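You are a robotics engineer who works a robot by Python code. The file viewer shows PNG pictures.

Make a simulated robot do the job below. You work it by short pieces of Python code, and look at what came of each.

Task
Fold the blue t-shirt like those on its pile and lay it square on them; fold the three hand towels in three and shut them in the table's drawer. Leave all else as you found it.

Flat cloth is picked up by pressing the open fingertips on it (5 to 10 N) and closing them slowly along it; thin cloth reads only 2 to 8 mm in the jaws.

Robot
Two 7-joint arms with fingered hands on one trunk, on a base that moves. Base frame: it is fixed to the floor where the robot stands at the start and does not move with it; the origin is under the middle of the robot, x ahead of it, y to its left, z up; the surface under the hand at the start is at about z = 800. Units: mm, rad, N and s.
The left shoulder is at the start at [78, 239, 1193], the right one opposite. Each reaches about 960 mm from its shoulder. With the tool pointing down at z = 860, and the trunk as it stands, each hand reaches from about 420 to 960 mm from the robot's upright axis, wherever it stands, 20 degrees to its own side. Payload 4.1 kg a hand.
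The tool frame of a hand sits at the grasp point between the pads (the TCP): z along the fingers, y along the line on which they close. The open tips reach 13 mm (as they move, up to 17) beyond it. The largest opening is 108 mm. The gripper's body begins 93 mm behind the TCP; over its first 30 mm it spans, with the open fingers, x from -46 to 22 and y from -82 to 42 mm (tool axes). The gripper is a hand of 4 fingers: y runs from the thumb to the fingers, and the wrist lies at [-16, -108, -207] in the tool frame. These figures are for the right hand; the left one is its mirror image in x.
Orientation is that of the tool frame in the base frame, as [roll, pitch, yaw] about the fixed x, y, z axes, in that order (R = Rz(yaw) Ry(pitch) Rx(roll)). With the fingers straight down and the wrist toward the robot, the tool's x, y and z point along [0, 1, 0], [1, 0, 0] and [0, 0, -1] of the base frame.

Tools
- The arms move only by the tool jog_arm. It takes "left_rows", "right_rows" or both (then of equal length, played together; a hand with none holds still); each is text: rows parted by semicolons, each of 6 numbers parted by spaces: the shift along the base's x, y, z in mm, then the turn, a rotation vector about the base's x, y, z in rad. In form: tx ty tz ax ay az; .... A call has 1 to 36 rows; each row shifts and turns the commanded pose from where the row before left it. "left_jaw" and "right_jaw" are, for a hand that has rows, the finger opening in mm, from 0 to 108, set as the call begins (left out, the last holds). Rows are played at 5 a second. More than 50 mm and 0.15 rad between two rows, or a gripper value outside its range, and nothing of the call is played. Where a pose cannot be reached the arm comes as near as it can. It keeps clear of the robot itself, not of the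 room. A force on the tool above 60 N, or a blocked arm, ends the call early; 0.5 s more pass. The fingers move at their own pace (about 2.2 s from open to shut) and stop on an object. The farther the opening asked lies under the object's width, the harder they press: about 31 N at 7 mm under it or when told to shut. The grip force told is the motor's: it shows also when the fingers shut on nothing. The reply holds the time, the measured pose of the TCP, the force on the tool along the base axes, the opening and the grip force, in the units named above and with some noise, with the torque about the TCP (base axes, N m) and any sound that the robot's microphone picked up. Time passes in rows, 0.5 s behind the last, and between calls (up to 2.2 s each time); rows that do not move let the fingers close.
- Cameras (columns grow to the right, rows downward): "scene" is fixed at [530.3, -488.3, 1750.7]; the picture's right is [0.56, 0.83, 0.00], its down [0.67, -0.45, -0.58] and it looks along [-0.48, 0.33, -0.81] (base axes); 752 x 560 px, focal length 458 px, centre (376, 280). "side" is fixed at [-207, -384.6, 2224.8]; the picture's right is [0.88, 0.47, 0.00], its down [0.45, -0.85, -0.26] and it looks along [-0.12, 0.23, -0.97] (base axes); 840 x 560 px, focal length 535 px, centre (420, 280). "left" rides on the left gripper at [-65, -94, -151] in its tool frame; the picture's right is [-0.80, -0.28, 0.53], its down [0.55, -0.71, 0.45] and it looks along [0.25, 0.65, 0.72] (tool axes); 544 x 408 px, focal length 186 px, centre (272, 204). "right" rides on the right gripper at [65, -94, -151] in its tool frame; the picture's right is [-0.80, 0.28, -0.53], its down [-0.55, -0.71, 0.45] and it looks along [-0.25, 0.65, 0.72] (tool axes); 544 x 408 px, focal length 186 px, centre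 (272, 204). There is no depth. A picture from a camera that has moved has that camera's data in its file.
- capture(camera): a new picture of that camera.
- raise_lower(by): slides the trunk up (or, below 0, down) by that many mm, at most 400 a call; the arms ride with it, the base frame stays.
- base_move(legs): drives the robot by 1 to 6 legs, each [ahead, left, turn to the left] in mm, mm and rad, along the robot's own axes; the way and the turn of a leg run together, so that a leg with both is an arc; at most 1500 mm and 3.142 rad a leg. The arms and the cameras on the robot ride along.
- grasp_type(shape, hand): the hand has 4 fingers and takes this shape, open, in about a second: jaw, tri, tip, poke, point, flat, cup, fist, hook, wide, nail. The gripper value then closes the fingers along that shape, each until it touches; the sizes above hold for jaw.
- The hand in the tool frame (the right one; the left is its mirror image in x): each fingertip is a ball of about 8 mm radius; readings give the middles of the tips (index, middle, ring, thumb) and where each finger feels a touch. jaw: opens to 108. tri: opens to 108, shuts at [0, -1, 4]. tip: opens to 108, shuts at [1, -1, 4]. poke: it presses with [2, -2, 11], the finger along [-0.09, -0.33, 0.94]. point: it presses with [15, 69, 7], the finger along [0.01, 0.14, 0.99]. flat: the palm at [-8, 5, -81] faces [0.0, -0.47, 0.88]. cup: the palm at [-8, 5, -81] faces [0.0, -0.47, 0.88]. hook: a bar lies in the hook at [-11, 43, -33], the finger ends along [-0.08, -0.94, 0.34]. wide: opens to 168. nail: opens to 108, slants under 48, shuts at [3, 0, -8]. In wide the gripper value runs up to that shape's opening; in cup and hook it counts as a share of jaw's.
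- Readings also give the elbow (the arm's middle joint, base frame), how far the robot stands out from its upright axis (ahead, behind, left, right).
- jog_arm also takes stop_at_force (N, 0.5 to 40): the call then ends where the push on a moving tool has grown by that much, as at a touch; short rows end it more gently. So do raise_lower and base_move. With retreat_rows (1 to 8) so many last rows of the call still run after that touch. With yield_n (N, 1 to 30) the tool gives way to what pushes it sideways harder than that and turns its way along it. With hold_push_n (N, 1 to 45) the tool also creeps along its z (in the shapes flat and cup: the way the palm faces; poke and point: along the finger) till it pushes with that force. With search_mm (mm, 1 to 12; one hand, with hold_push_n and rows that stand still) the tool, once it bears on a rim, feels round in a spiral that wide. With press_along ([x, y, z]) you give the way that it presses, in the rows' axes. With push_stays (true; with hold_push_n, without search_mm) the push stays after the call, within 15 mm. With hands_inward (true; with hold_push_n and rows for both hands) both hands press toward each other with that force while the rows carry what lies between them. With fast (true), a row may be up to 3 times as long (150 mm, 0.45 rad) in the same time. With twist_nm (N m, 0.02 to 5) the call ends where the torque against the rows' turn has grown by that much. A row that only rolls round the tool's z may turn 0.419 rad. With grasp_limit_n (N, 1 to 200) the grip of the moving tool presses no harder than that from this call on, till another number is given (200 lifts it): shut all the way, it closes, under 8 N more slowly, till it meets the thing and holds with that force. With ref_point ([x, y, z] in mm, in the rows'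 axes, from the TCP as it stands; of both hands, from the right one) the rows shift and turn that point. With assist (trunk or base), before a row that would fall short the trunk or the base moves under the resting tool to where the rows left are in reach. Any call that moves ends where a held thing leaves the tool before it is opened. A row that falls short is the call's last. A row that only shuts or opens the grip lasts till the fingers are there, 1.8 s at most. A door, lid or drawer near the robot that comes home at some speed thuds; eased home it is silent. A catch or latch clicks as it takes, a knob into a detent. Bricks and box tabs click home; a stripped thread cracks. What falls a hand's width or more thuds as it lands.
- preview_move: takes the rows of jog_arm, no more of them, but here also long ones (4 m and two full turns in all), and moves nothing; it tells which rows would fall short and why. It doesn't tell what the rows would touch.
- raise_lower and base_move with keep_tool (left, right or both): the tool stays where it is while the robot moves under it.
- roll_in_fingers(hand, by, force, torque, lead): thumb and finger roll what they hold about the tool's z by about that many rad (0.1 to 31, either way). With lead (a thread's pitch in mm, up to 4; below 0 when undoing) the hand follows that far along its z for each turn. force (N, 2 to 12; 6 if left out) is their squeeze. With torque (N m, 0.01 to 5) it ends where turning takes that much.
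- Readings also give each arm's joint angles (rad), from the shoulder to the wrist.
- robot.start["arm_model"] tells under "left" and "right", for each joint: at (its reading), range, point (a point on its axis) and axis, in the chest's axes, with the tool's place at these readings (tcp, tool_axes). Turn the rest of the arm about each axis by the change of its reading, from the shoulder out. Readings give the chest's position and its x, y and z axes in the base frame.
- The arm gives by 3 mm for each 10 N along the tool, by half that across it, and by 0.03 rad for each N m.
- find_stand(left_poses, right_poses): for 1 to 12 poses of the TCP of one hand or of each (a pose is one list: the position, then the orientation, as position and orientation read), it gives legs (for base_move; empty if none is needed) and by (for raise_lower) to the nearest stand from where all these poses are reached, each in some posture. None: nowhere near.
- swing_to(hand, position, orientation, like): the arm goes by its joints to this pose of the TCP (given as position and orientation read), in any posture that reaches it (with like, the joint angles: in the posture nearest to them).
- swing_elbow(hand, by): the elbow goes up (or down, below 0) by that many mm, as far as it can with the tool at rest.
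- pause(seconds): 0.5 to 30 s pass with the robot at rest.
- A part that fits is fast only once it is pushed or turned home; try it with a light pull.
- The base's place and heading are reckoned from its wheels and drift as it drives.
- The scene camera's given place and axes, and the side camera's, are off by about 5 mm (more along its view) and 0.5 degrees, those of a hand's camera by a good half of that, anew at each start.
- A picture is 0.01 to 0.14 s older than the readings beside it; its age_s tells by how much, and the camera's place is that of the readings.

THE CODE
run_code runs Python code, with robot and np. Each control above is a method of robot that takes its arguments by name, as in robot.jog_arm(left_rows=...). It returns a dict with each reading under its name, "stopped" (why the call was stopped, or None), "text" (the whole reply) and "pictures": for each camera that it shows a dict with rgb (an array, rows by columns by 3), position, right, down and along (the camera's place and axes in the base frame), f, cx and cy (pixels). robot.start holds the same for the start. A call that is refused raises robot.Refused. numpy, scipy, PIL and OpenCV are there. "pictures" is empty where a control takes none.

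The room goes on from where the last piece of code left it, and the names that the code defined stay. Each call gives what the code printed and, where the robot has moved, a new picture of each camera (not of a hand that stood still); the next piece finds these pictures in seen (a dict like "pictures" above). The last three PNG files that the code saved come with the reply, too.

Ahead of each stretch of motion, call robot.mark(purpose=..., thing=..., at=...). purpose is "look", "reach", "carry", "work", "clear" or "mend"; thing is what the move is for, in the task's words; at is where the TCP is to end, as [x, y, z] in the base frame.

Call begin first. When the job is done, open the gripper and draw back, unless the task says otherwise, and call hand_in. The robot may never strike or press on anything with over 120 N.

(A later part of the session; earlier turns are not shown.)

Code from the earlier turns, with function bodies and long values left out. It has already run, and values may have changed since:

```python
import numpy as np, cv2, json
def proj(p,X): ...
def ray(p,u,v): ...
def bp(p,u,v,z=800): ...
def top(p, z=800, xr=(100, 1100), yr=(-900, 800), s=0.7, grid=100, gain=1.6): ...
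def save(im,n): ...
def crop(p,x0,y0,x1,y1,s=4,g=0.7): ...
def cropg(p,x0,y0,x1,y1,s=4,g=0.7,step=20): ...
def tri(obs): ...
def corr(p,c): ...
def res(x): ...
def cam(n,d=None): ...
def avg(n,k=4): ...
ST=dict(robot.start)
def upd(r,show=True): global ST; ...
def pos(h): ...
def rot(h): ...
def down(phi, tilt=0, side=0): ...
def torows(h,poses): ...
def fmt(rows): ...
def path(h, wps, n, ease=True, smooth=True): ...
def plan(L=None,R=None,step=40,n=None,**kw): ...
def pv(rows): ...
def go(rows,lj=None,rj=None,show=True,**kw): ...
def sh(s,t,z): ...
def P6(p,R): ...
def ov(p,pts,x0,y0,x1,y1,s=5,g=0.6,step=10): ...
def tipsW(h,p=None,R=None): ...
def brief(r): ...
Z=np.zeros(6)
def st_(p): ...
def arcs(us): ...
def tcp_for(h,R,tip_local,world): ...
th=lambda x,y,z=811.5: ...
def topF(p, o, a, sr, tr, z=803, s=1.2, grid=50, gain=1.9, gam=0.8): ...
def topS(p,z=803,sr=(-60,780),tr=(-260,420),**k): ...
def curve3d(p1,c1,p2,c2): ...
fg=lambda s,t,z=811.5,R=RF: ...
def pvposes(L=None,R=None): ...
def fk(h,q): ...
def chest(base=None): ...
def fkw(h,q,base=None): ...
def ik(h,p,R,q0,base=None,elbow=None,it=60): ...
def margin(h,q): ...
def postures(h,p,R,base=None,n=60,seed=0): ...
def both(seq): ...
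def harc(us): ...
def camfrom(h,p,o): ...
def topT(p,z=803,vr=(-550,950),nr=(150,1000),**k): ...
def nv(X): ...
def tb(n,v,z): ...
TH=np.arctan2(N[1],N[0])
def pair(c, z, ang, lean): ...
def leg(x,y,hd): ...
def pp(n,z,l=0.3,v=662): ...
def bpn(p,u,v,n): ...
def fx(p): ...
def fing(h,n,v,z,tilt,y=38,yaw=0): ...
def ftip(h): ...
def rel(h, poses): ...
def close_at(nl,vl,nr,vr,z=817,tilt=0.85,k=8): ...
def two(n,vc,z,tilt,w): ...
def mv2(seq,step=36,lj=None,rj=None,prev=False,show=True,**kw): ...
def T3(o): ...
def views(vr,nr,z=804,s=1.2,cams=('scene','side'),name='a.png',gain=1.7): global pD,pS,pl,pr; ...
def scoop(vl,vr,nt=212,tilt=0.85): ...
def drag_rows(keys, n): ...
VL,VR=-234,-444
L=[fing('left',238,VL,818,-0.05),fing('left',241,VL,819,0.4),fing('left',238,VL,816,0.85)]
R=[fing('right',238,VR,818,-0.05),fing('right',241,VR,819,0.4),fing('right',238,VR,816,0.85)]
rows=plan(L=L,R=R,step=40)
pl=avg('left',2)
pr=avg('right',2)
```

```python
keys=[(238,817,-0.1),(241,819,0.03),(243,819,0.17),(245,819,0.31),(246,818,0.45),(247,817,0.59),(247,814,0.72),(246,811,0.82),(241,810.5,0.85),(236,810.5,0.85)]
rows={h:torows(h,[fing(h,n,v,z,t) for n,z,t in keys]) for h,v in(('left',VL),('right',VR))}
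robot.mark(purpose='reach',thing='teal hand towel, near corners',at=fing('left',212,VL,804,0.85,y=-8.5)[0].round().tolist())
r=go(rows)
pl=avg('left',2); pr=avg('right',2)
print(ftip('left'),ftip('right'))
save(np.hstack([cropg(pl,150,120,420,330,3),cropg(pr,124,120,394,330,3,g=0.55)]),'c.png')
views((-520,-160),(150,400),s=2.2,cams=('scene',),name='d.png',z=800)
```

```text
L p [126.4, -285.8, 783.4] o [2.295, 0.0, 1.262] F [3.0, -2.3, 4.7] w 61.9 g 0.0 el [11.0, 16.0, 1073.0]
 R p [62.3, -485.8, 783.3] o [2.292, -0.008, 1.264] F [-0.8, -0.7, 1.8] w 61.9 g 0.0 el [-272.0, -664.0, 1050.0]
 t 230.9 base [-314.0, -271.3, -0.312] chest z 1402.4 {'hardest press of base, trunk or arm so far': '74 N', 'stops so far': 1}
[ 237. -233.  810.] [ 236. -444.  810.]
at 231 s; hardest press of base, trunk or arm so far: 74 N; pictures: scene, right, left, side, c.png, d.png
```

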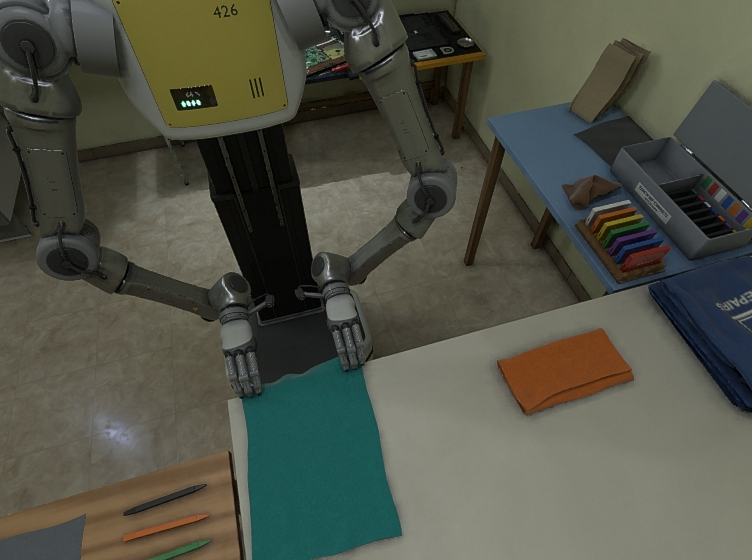

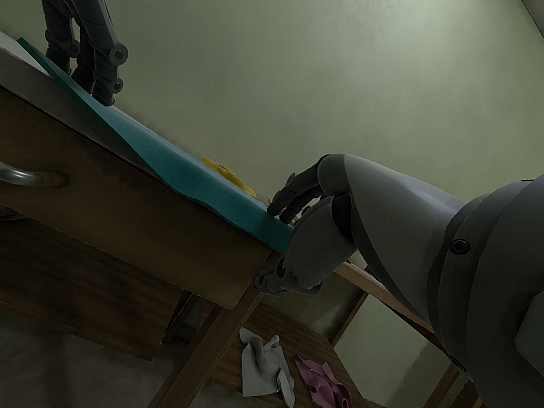

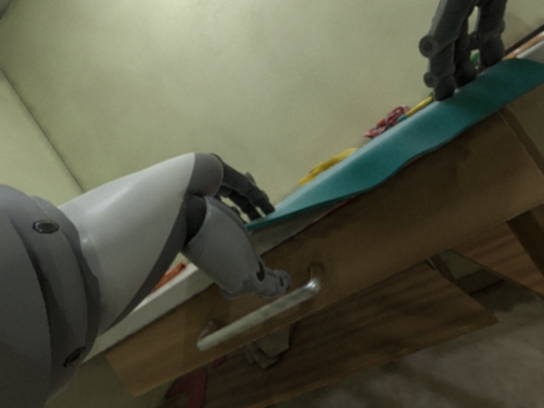

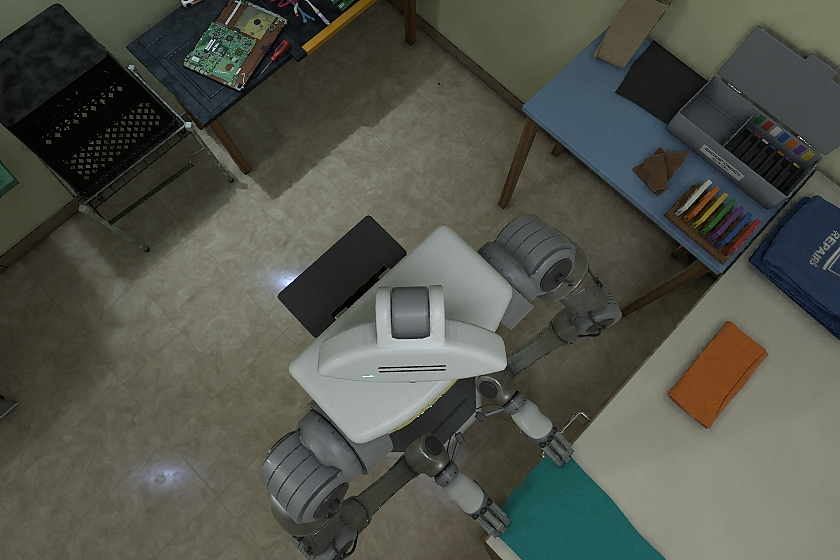

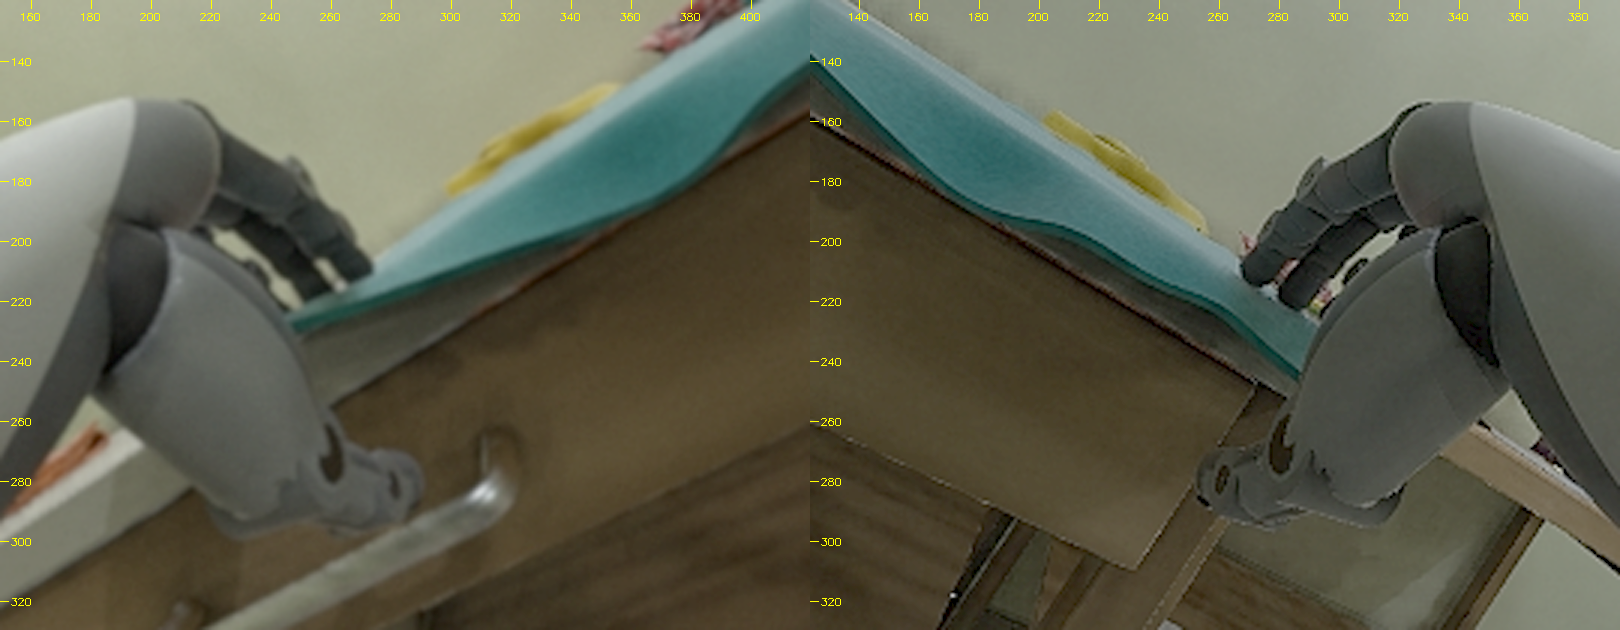

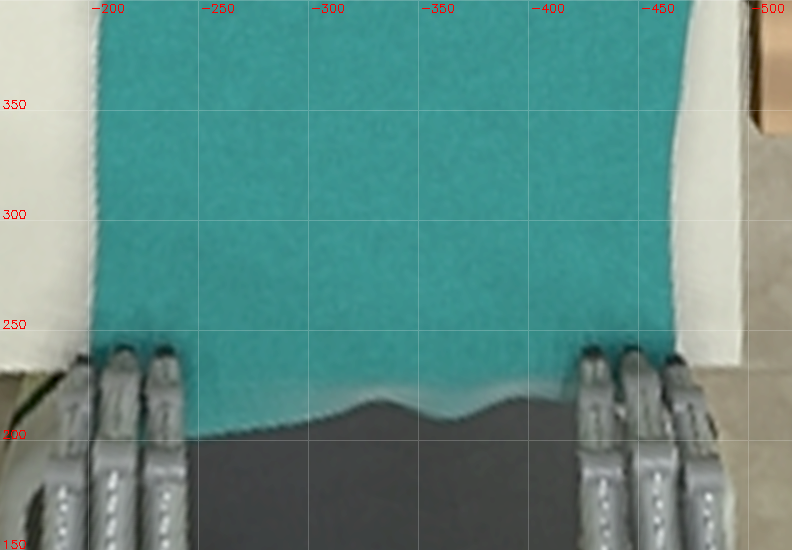

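```python
def scoop(vl,vr,ntl=212,ntr=212,tilt=0.85):
    rows={}
    for h,v,nt in(('left',vl,ntl),('right',vr,ntr)):
        th=[(192,762,36),(203,767,32),(nt-3,772,29),(nt,777,26),(nt,783,23),(nt,788,20),(nt,793,17),(nt,797,14),(nt,801,11),(nt,804,8.5)]
        rows[h]=torows(h,[fing(h,n,v,z,tilt,y=-y) for n,z,y in th])+[Z]*2
    return rows
r=go(scoop(VL,VR,213,218),lj=0,rj=0)
print(nv(pos('left')),nv(pos('right')))
pl=avg('left',2); pr=avg('right',2)
save(np.hstack([cropg(pl,200,160,380,320,4),cropg(pr,164,160,344,320,4,g=0.55)]),'c.png')
W=210; VC=-339
seq=[(235,VC,880,0.6,W),(270,VC,980,0.25,W),(290,VC,1100,-0.1,W),(290,VC,1203,-0.31,W)]
rows=mv2(seq,prev=True,step=40)
```

```text
L p [133.3, -287.9, 812.1] o [2.304, 0.0, 1.264] F [-0.3, -1.0, -0.1] w 37.7 g 0.1 el [25.0, 29.0, 1084.0]
 R p [74.2, -491.3, 812.1] o [2.3, 0.007, 1.258] F [-2.5, 0.5, -1.8] w 37.1 g 0.0 el [-272.0, -681.0, 1058.0]
 t 234.7 base [-314.0, -271.3, -0.312] chest z 1402.3 {'left_mean force': [-0.01, -1.23, -0.25], 'right_mean force': [-2.26, 0.47, -1.72], 'hardest press of base, trunk or arm so far': '74 N', 'stops so far': 1}
[ 215. -234.  812.] [ 220. -445.  812.]
13 rows; every row is in reach
left fingertips at the last pose, as now bent (base frame): [[236.0, -331.0, 1187.0], [242.0, -313.0, 1187.0], [214.0, -285.0, 1203.0], [192.0, -307.0, 1204.0]]
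right fingertips at the last pose, as now bent (base frame): [[176.0, -513.0, 1186.0], [172.0, -531.0, 1187.0], [132.0, -538.0, 1201.0], [128.0, -507.0, 1204.0]]
at 235 s; hardest press of base, trunk or arm so far: 74 N; pictures: scene, right, left, side, c.png
```

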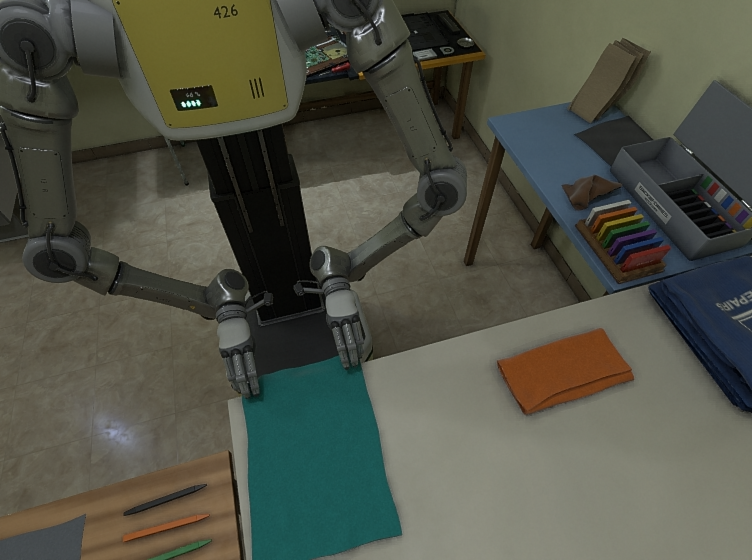

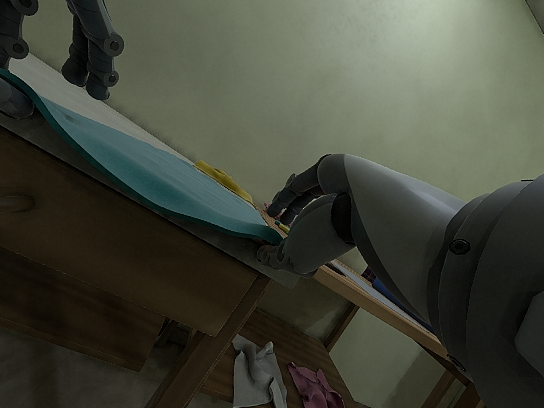

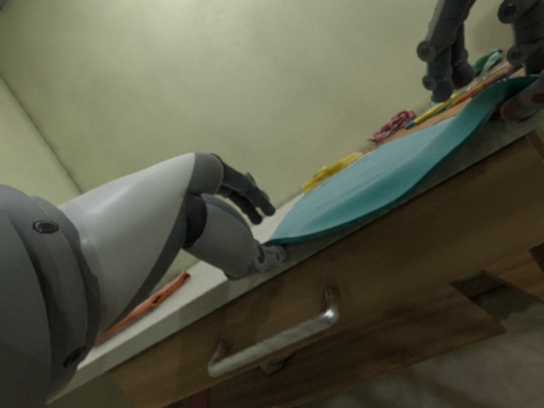

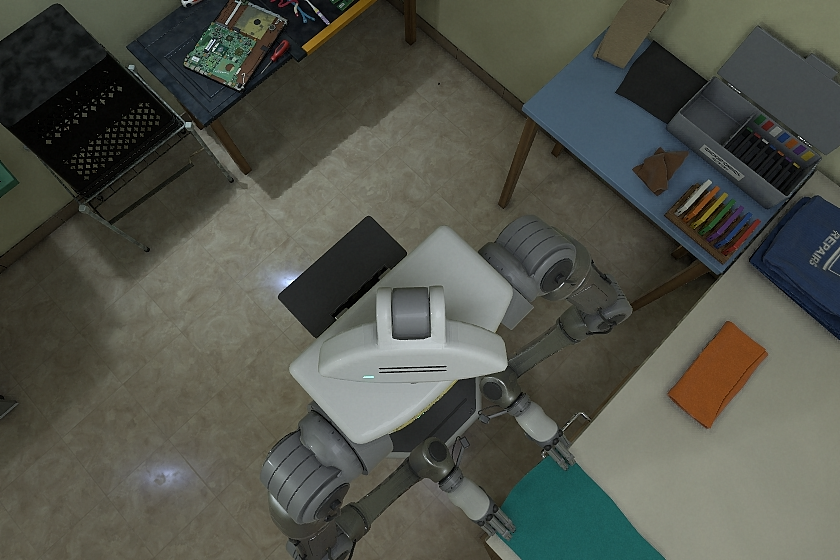

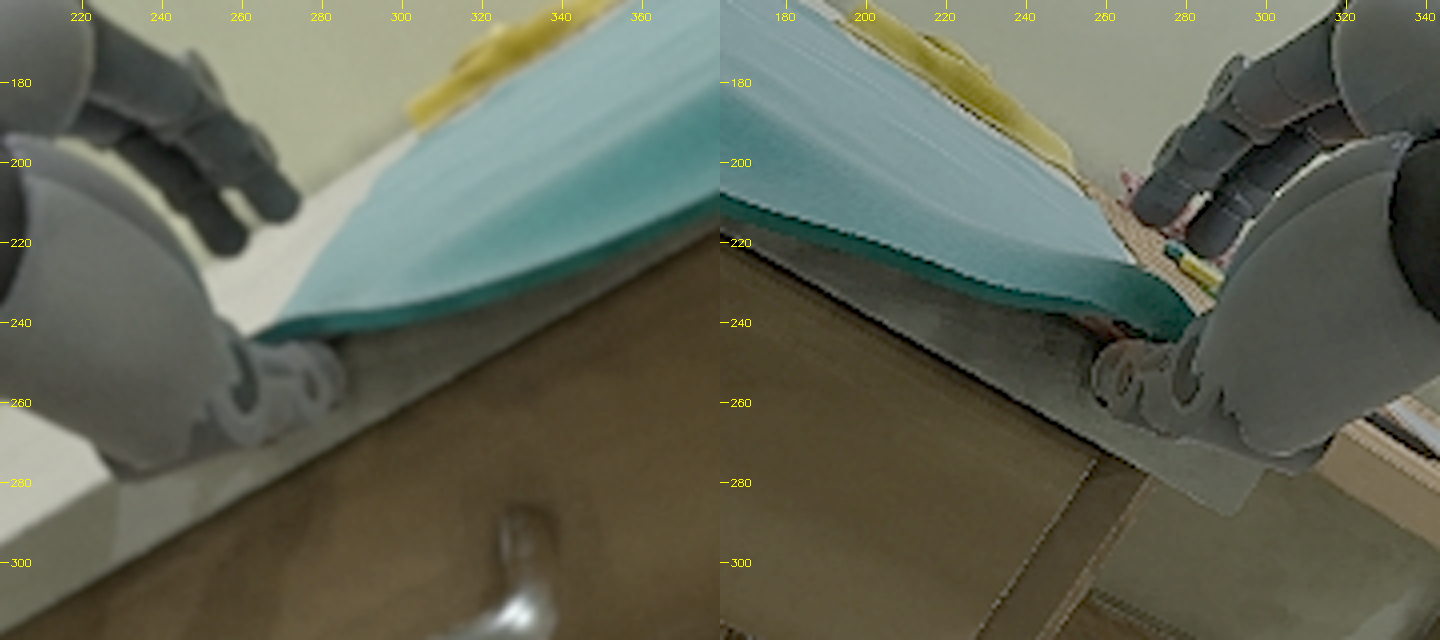

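```python
print(r['text'])
```

```text
clock: 234.7
left_position: [133.3, -287.9, 812.1]
left_orientation: [2.304, 0.0, 1.264]
left_contact_force: [-0.3, -1.0, -0.1]
left_mean force: [-0.01, -1.23, -0.25]
left_moment: [0.0, 0.08, 0.0]
left_gripper_width: 37.7
left_finger_force: 0.1
left_shape: jaw
left_fingertips: [[-8.7, 38.3, 4.0], [10.2, 37.2, 4.2], [28.7, 0.3, -0.1], [0.7, -14.7, 4.0]]
left_joint angles: [0.438, 0.501, -1.916, 1.37, -1.033, -1.653, 2.389]
left_elbow: [25.0, 29.0, 1084.0]
right_position: [74.2, -491.3, 812.1]
right_orientation: [2.3, 0.007, 1.258]
right_contact_force: [-2.5, 0.5, -1.8]
right_mean force: [-2.26, 0.47, -1.72]
right_moment: [0.08, -0.43, 0.09]
right_gripper_width: 37.1
right_finger_force: 0.0
right_shape: jaw
right_fingertips: [[8.4, 37.0, 4.3], [-10.1, 38.4, 3.8], [-27.9, 0.8, 1.1], [-0.5, -13.6, 3.1]]
right_joint angles: [0.239, 0.468, -1.571, 1.318, -1.29, -1.421, 2.267]
right_elbow: [-272.0, -681.0, 1058.0]
left joints allow a turn about the tool's z of: [5.061, -1.745]
right joints allow a turn about the tool's z of: [1.745, -5.236]
trunk travel left (down, up): [-909.0, 31.0]
robot x, y, heading: [-314.0, -271.3, -0.312]
stands out: [480.0, 290.0, 470.0, 450.0]
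chest position: [-310.4, -269.1, 1402.3]
chest axes: [[0.9519, -0.3066, -0.0021], [0.3066, 0.9519, 0.0], [0.002, -0.0006, 1.0]]
hardest press of base, trunk or arm so far: 74 N
stops so far: 1
at 235 s; hardest press of base, trunk or arm so far: 74 N; pictures: none, as the robot has not moved
```

```python
robot.mark(purpose='mend',thing='teal hand towel, near corners',at=pos('left').round().tolist())
d=np.r_[tb(1,0,1),0,0,0]
r=go({'left':[d],'right':[d*[0,0,1,0,0,0]]},lj=10,rj=10)
print(ST['left_fingertips'],ST['right_fingertips'])
```

```text
L p [134.3, -288.2, 812.3] o [2.304, 0.0, 1.264] F [-0.3, -2.1, 0.0] w 23.8 g 30.7 el [26.0, 29.0, 1084.0]
 R p [74.5, -490.8, 812.2] o [2.3, 0.006, 1.261] F [-2.5, 0.8, -1.6] w 24.8 g 31.4 el [-268.0, -682.0, 1058.0]
 t 235.4 base [-314.0, -271.3, -0.312] chest z 1402.0 {'hardest press of base, trunk or arm so far': '74 N', 'stops so far': 1}
[[-8.0, 23.9, 3.2], [9.7, 23.3, 1.8], [28.4, 29.9, -0.1], [-4.7, 11.9, -6.5]] [[8.4, 25.4, 3.0], [-9.6, 26.7, 3.9], [-27.5, 29.3, 0.7], [5.7, 8.8, -5.0]]
at 235 s; hardest press of base, trunk or arm so far: 74 N; pictures: scene, right, left, side
```

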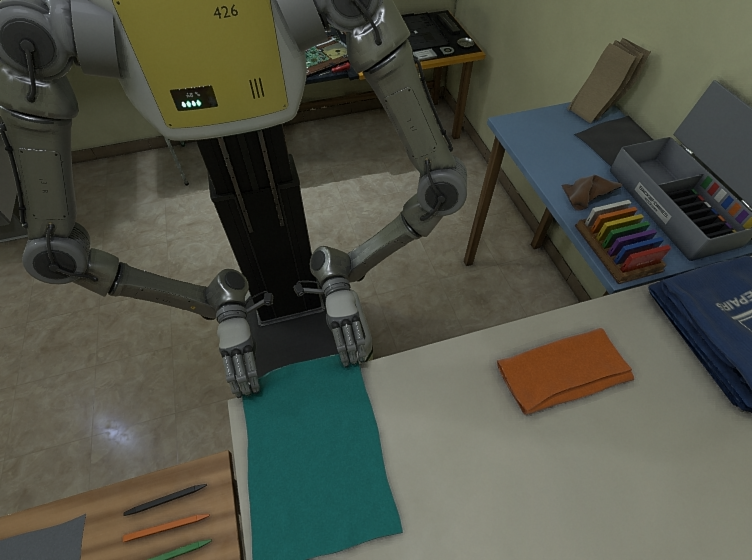

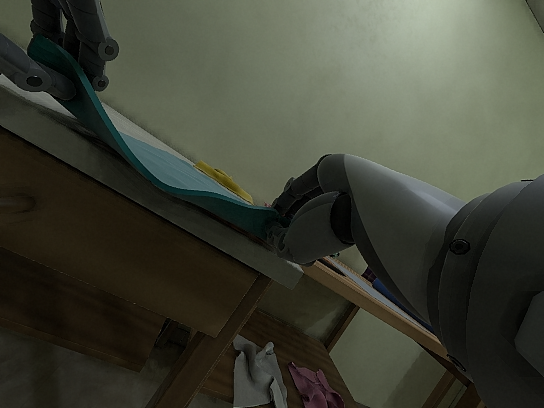

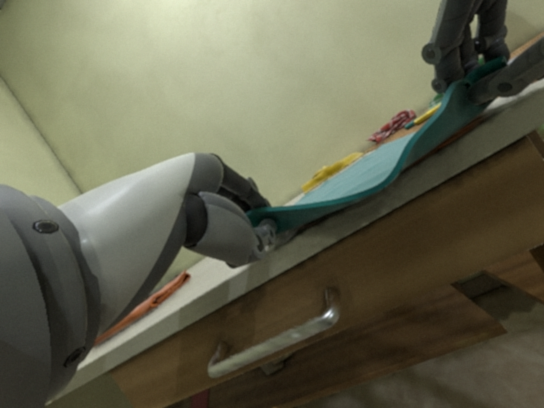

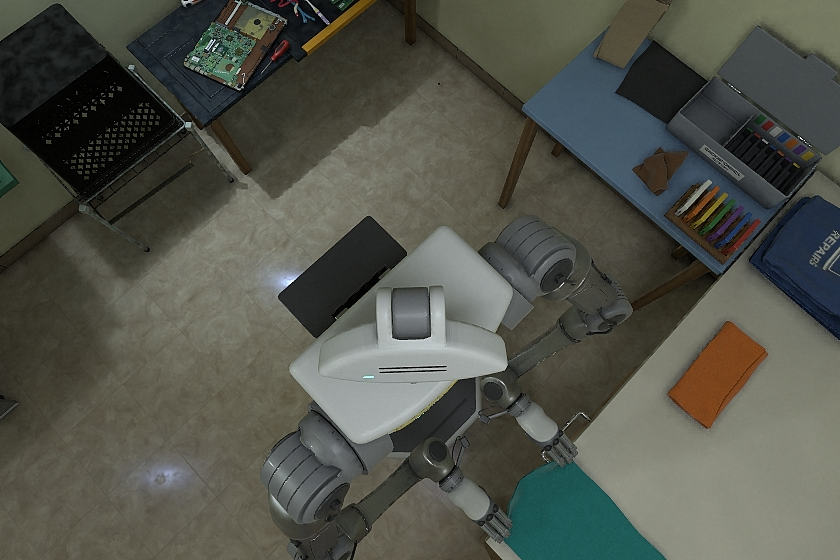

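```python
rr=robot.capture(camera='left'); print({k:v for k,v in rr.items() if k not in('pictures','text')})
pl=avg('left',3); pr=avg('right',3)
save(np.vstack([np.hstack([cropg(pl,200,150,380,300,4),cropg(pr,164,150,344,300,4,g=0.5)]),np.hstack([cropg(pr,0,0,180,150,4,g=0.5),cropg(pl,364,0,544,150,4)])]),'c.png')
```

```text
{'stopped': None, 'taken': ''}
at 236 s; hardest press of base, trunk or arm so far: 74 N; pictures: c.png
```

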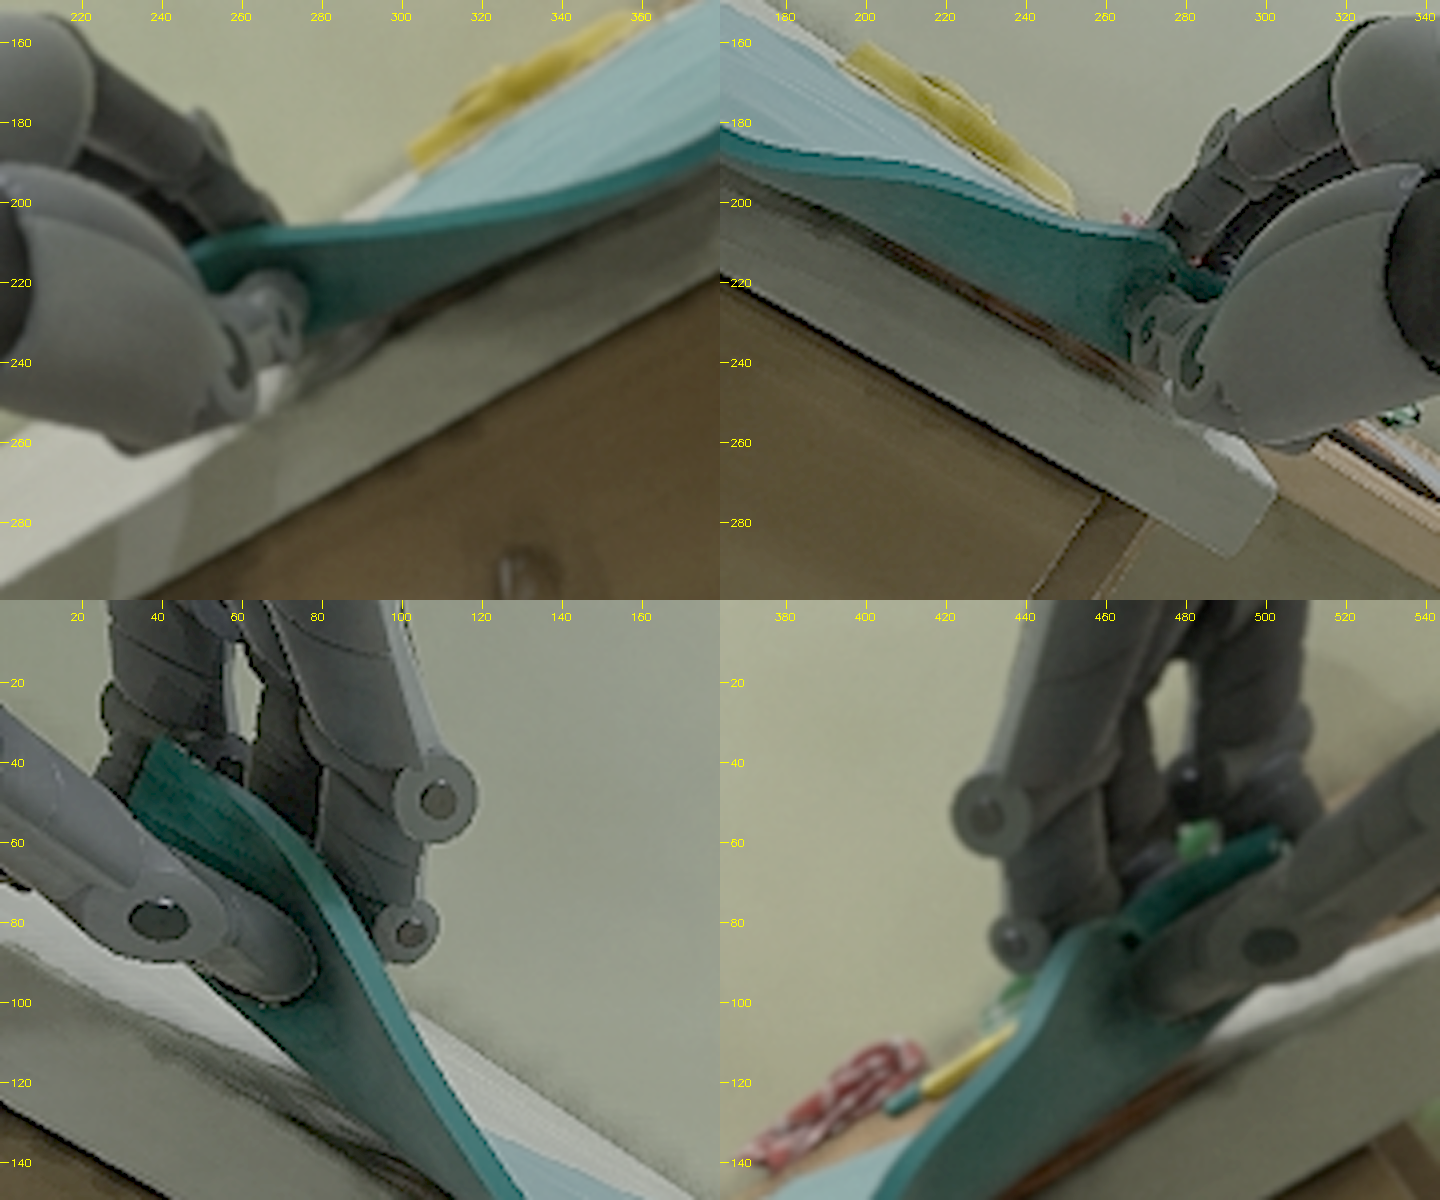

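```python
PY,PZ=18,-2
def twop(n,vc,z,tilt,w):
    R=down(TH,tilt=tilt); o=R.apply([0,PY,PZ]); return (tb(n,vc+w/2,z)-o,R),(tb(n,vc-w/2,z)-o,R)
def mvp(seq,step=36,lj=None,rj=None,prev=False,show=True,**kw):
    P=[twop(*s) for s in seq]; rows=plan(L=[p[0] for p in P],R=[p[1] for p in P],step=step)
    if prev:
        print(len(rows['left']),robot.preview_move(**{h+'_rows':fmt(v) for h,v in rows.items()})['text'].split('left fingertips')[0][:600]); return rows
    return go(rows,lj=lj,rj=rj,show=show,**kw)
def pin(h): return nv(pos(h)+rot(h).apply([0,PY,PZ]))
print(pin('left'),pin('right'))
W=210; VC=-339
seq=[(250,VC,890,0.65,W),(285,VC,980,0.35,W),(305,VC,1100,0.0,W),(300,VC,1203,-0.2,W)]
mvp(seq,prev=True)
robot.mark(purpose='carry',thing='teal hand towel',at=twop(*seq[-1])[0][0].round().tolist())
```

```text
[ 226. -234.  827.] [ 231. -445.  827.]
14 every row is in reach
at 236 s; hardest press of base, trunk or arm so far: 74 N; pictures: scene, left, side
```

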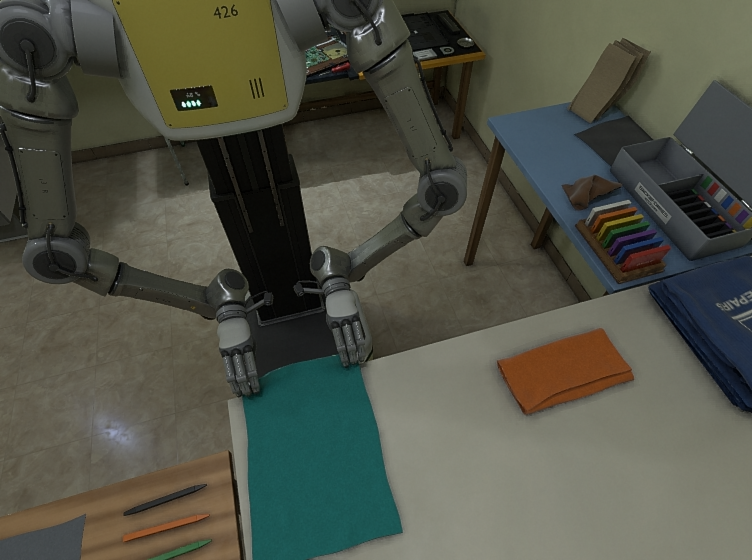

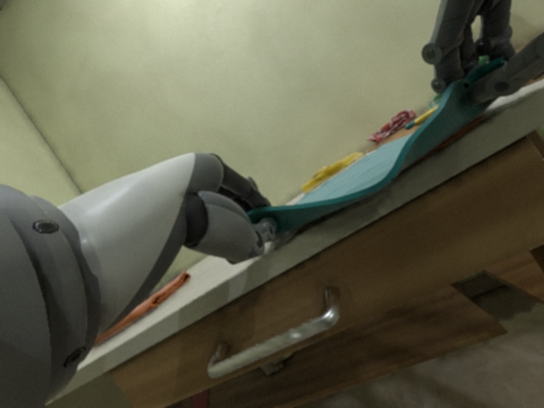

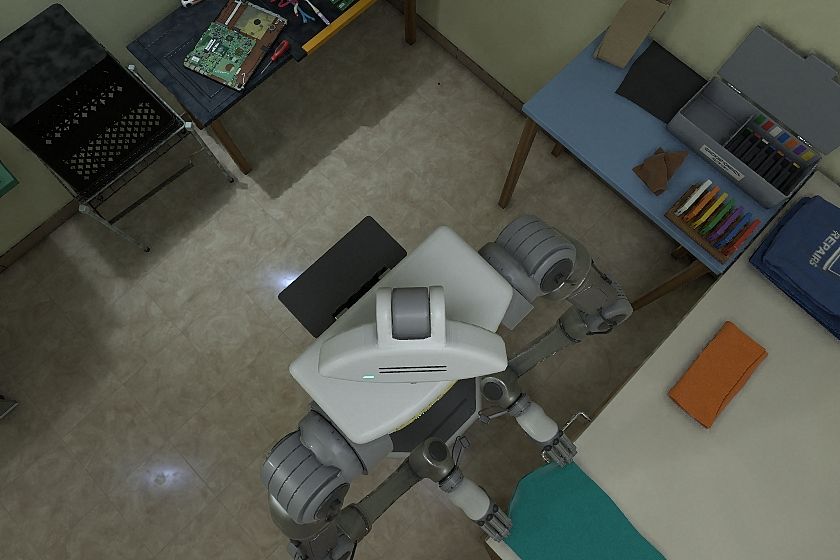

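```python
r=mvp(seq)
print(pin('left'),pin('right'),ST['left_fingertips'],ST['right_fingertips'])
```

```text
L p [198.1, -309.0, 1205.5] o [-2.95, -0.003, 1.258] F [0.9, -0.7, -0.7] w 17.3 g 30.8 el [205.0, 62.0, 1399.0]
 R p [133.5, -508.5, 1205.0] o [-2.941, -0.002, 1.258] F [-1.0, -0.1, -2.7] w 19.7 g 30.7 el [-58.0, -786.0, 1278.0]
 t 239.4 base [-314.0, -271.2, -0.312] chest z 1402.3 {'hardest press of base, trunk or arm so far': '74 N', 'stops so far': 1}
[ 301. -234. 1204.] [ 300. -444. 1203.] [[-8.0, 25.3, 3.8], [9.5, 22.2, 2.7], [28.0, 22.7, 0.3], [-4.7, 14.3, -4.7]] [[7.5, 24.9, 4.4], [-10.3, 26.0, 3.0], [-28.6, 24.0, -0.7], [5.7, 10.4, -2.6]]
at 239 s; hardest press of base, trunk or arm so far: 74 N; pictures: scene, right, left, side
```

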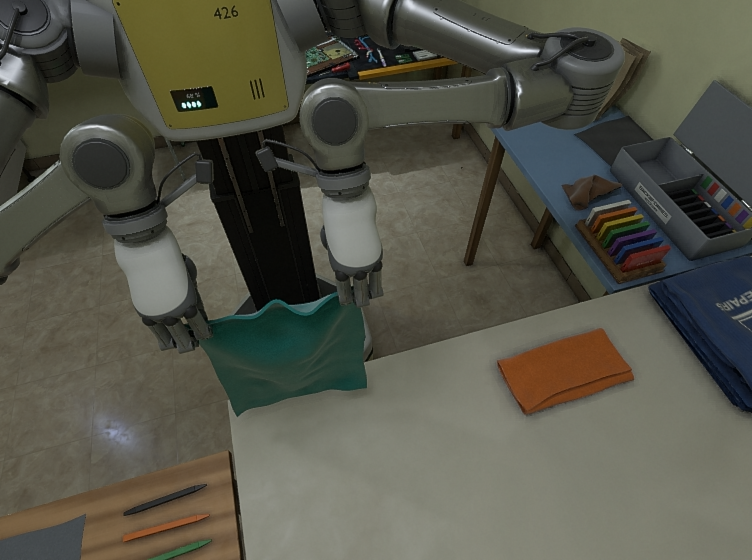

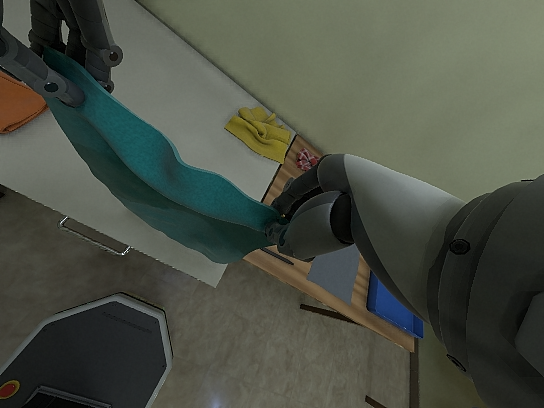

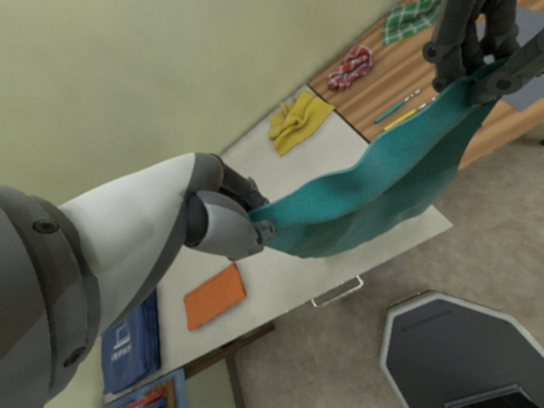

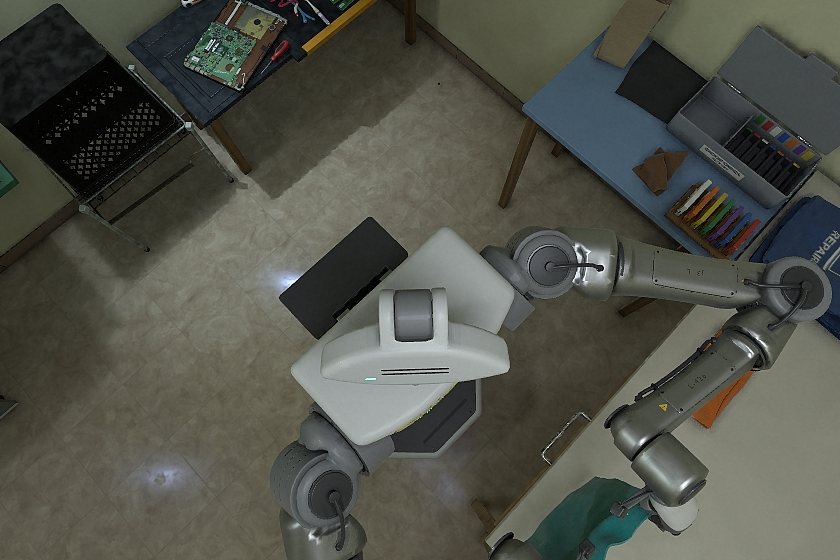

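```python
B=tb(-215,-76,0)
robot.mark(purpose='carry',thing='teal hand towel',at=tb(285,40,1205).round().tolist())
r=upd(robot.base_move(legs=[leg(B[0],B[1],TH)]))
print(pin('left'),pin('right'))
pS=fx(avg('scene',2)); pD=fx(avg('side',2))
save(np.hstack([cropg(pS,330,220,570,400,3),cropg(pD,600,350,840,530,3)]),'c.png')
```

```text
L p [284.6, -44.1, 1204.9] o [-2.946, 0.002, 1.259] F [0.0, -1.2, -0.7] w 17.3 g 30.9 el [290.0, 328.0, 1399.0]
 R p [220.6, -244.1, 1205.0] o [-2.941, -0.002, 1.262] F [1.3, 0.2, -2.4] w 17.3 g 31.0 el [29.0, -522.0, 1278.0]
 t 242.1 base [-225.8, -2.4, -0.307] chest z 1402.3 {'hardest press of base, trunk or arm so far': '74 N', 'stops so far': 1}
[ 303.   44. 1203.] [ 302. -165. 1203.]
at 242 s; hardest press of base, trunk or arm so far: 74 N; pictures: scene, right, left, side, c.png
```

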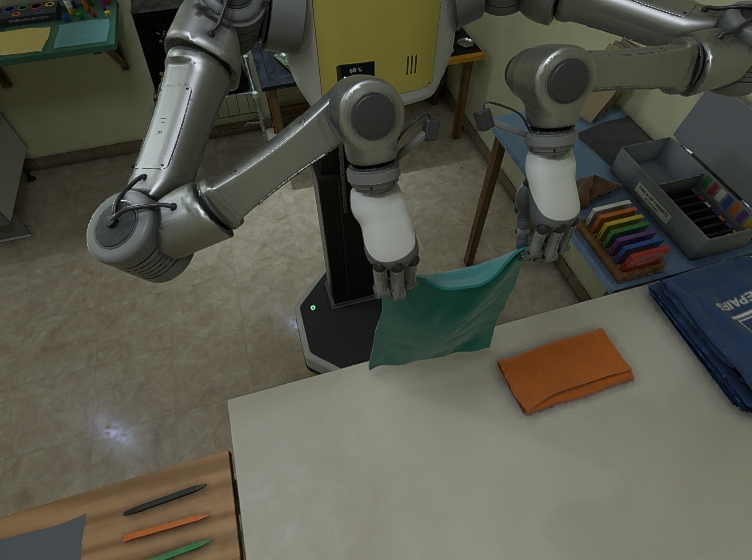

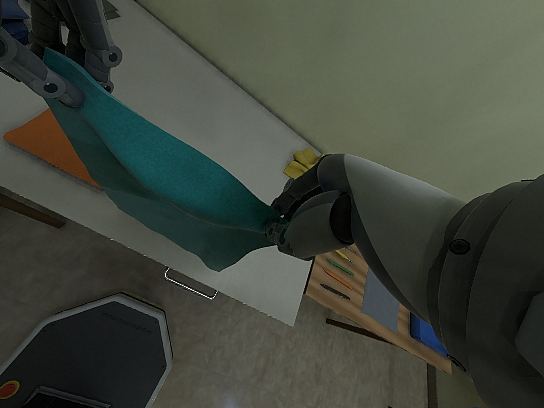

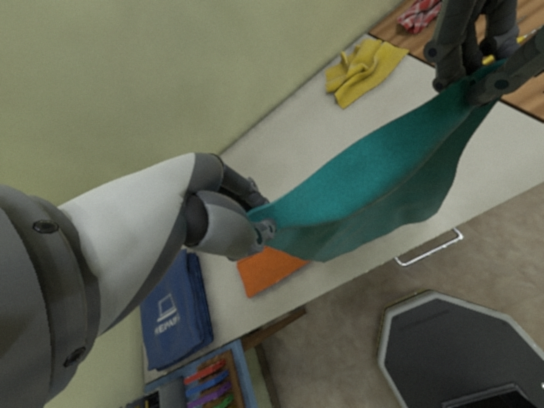

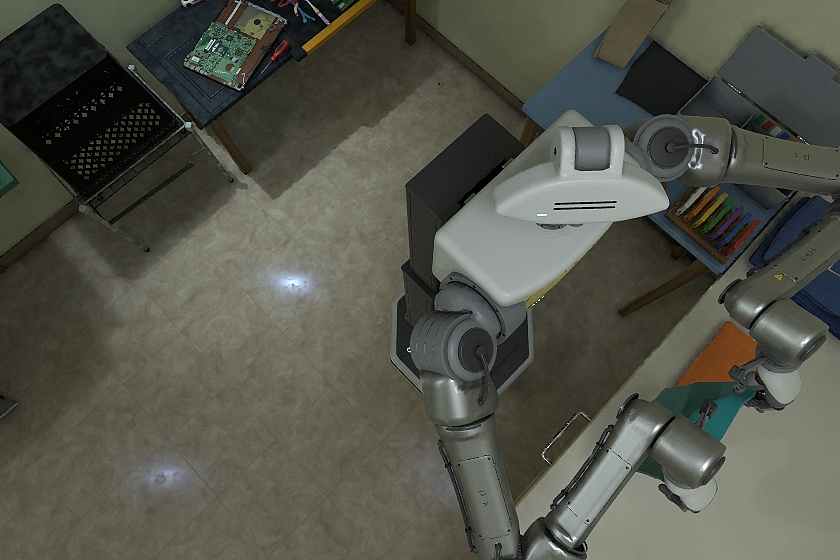

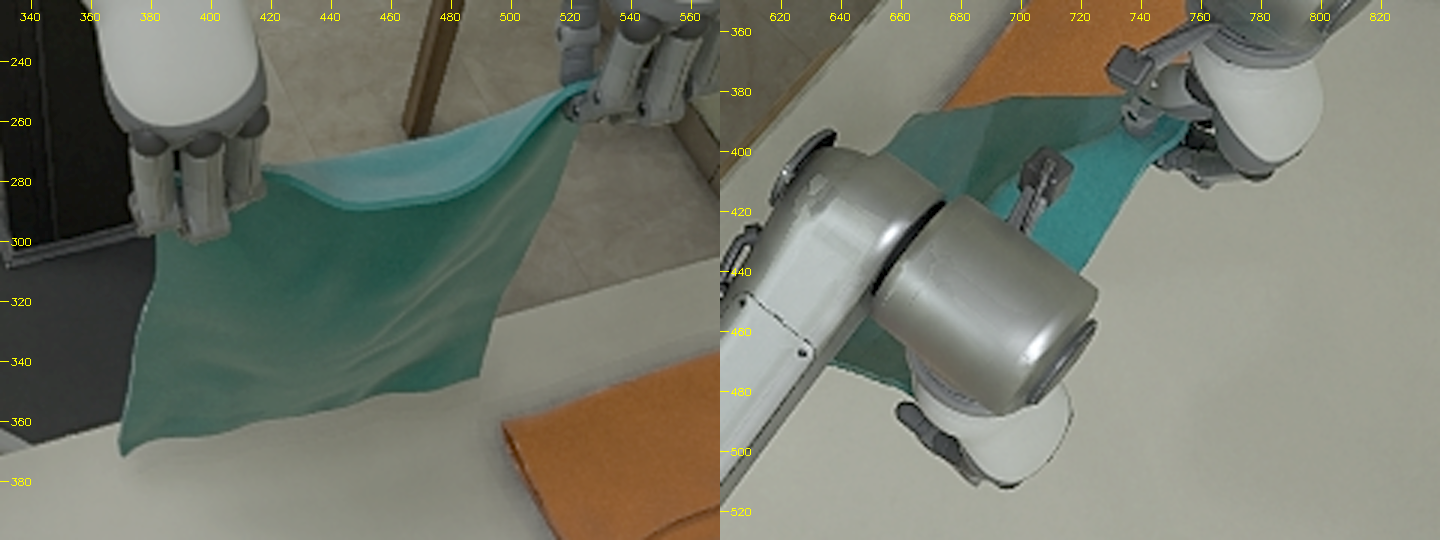

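```python
pl=avg('left',2); pr=avg('right',2)
print([nv(bpn(pS,u,v,n_)).tolist() for n_ in(270,285,300) for u,v in[(370,371.5),(490,345)]])
print(T3([(pS,370,371.5),(pl,436,213)]),T3([(pS,490,345),(pr,101,188)]))
VC=-62; W=216
seq=[(240,VC,1192,-0.35,W),(226,VC,1175,-0.4,W),(222,VC,1140,-0.4,W),(335,VC,1098,-0.3,W),(450,VC,997,-0.15,W),(525,VC,897,-0.05,W),(553,VC,832,0.0,W)]
rows=mvp(seq,prev=True)
```

```text
[[270.0, -190.0, 832.0], [270.0, 99.0, 797.0], [285.0, -194.0, 867.0], [285.0, 84.0, 834.0], [300.0, -198.0, 902.0], [300.0, 69.0, 870.0]]
([276.0, -194.0, 853.0], [np.float64(3.3), np.float64(3.3)]) ([304.0, 84.0, 889.0], [np.float64(21.2), np.float64(21.2)])
25 left hand would fall short: row 3, 4 (row 3: joint 4, 6 at its end (1 is at the shoulder); short by 20.0 mm and 0.035 rad; another posture of the arm reaches the last pose; with assist the robot looks for a place from which the rows are in reach)
right hand would fall short: row 4 (row 4: joint 4, 6 at its end (1 is at the shoulder); short by 20.0 mm and 0.052 rad; another posture of the arm reaches the last pose; with assist the robot looks for a place from which the rows are in reach)
at 244 s; hardest press of base, trunk or arm so far: 74 N; pictures: scene, side
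```

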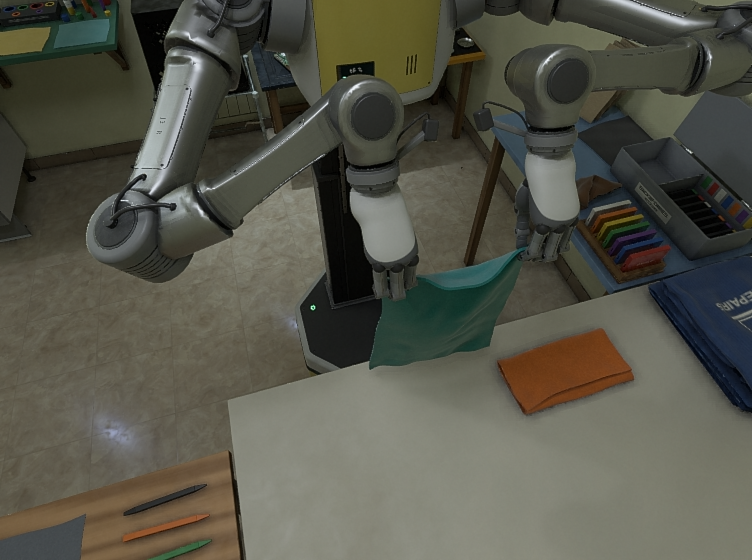

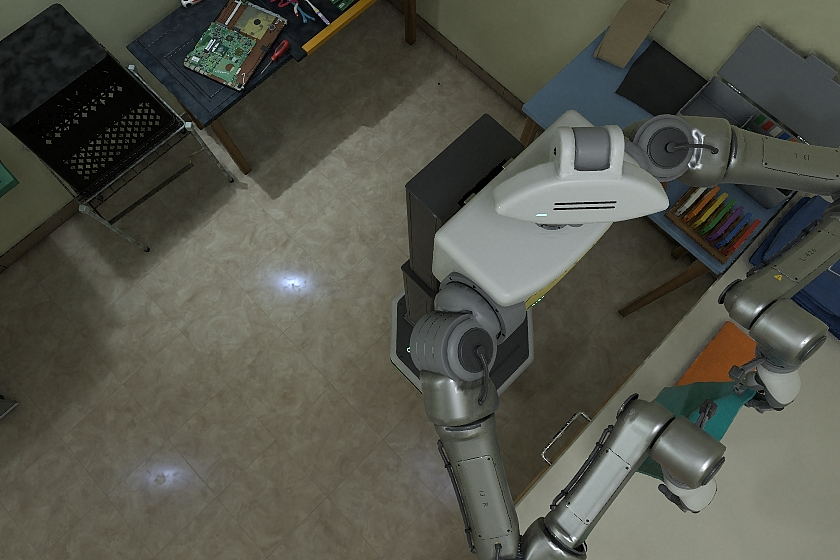

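```python
for t_,n_ in((-0.5,234),(-0.58,230)):
    seq=[(n_+18,VC,1196,t_+0.08,W),(n_+2,VC,1180,t_,W),(n_,VC,1142,t_,W),(335,VC,1098,-0.34,W),(450,VC,997,-0.17,W),(525,VC,897,-0.05,W),(553,VC,832,0.0,W)]
    rows=mvp(seq,prev=True)
```

```text
24 every row is in reach

27 every row is in reach
at 244 s; hardest press of base, trunk or arm so far: 74 N; pictures: scene, side
```

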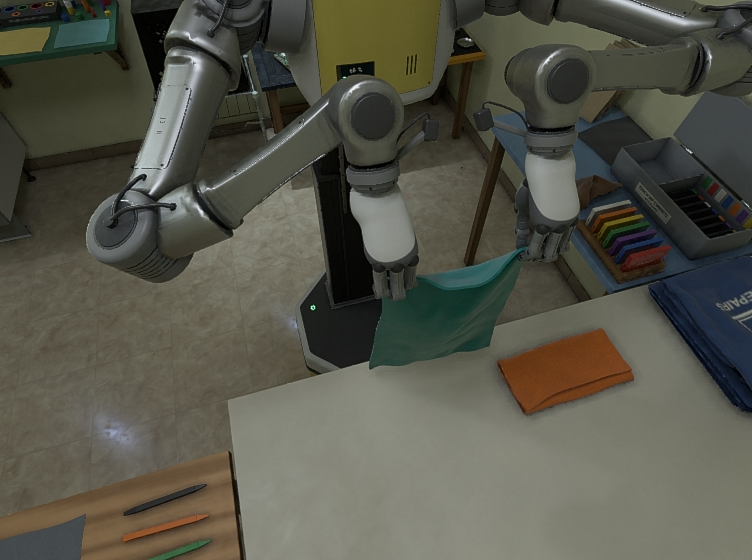

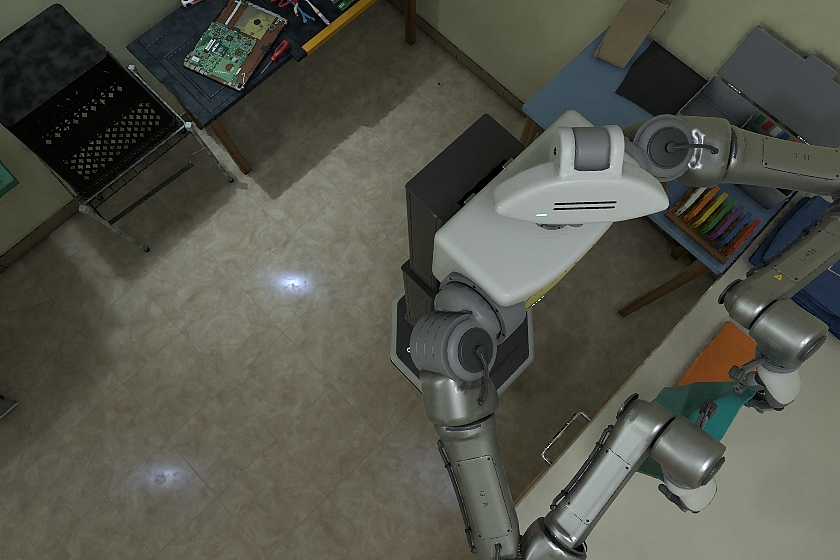

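```python
VC=-68; t_,n_=-0.5,234
seq=[(n_+18,VC,1196,t_+0.08,W),(n_+2,VC,1180,t_,W),(n_,VC,1142,t_,W),(335,VC,1098,-0.34,W),(450,VC,997,-0.17,W),(525,VC,897,-0.05,W),(551,VC,832,0.0,W)]
robot.mark(purpose='work',thing='teal hand towel, lay it flat',at=twop(*seq[-1])[0][0].round().tolist())
r=mvp(seq)
print(pin('left'),pin('right'))
views((-300,200),(150,620),s=1.5,name='d.png',z=803)
pl=avg('left',2); pr=avg('right',2)
save(np.hstack([topT(pl,z=803,vr=(-300,200),nr=(150,620),s=1.5),topT(pr,z=803,vr=(-300,200),nr=(150,620),s=1.5,gain=2.4)]),'c.png')
```

```text
L p [519.0, -124.1, 830.0] o [-3.14, -0.004, 1.26] F [1.2, 0.2, -0.6] w 13.6 g 17.0 el [239.0, 177.0, 1184.0]
 R p [453.6, -329.8, 829.5] o [3.14, 0.0, 1.264] F [-0.1, 0.1, -2.1] w 17.0 g 31.0 el [44.0, -411.0, 1173.0]
 t 249.8 base [-225.9, -2.5, -0.309] chest z 1402.3 {'hardest press of base, trunk or arm so far': '74 N', 'stops so far': 1}
[550.  40. 832.] [ 550. -176.  832.]
at 250 s; hardest press of base, trunk or arm so far: 74 N; pictures: scene, right, left, side, d.png, c.png
```

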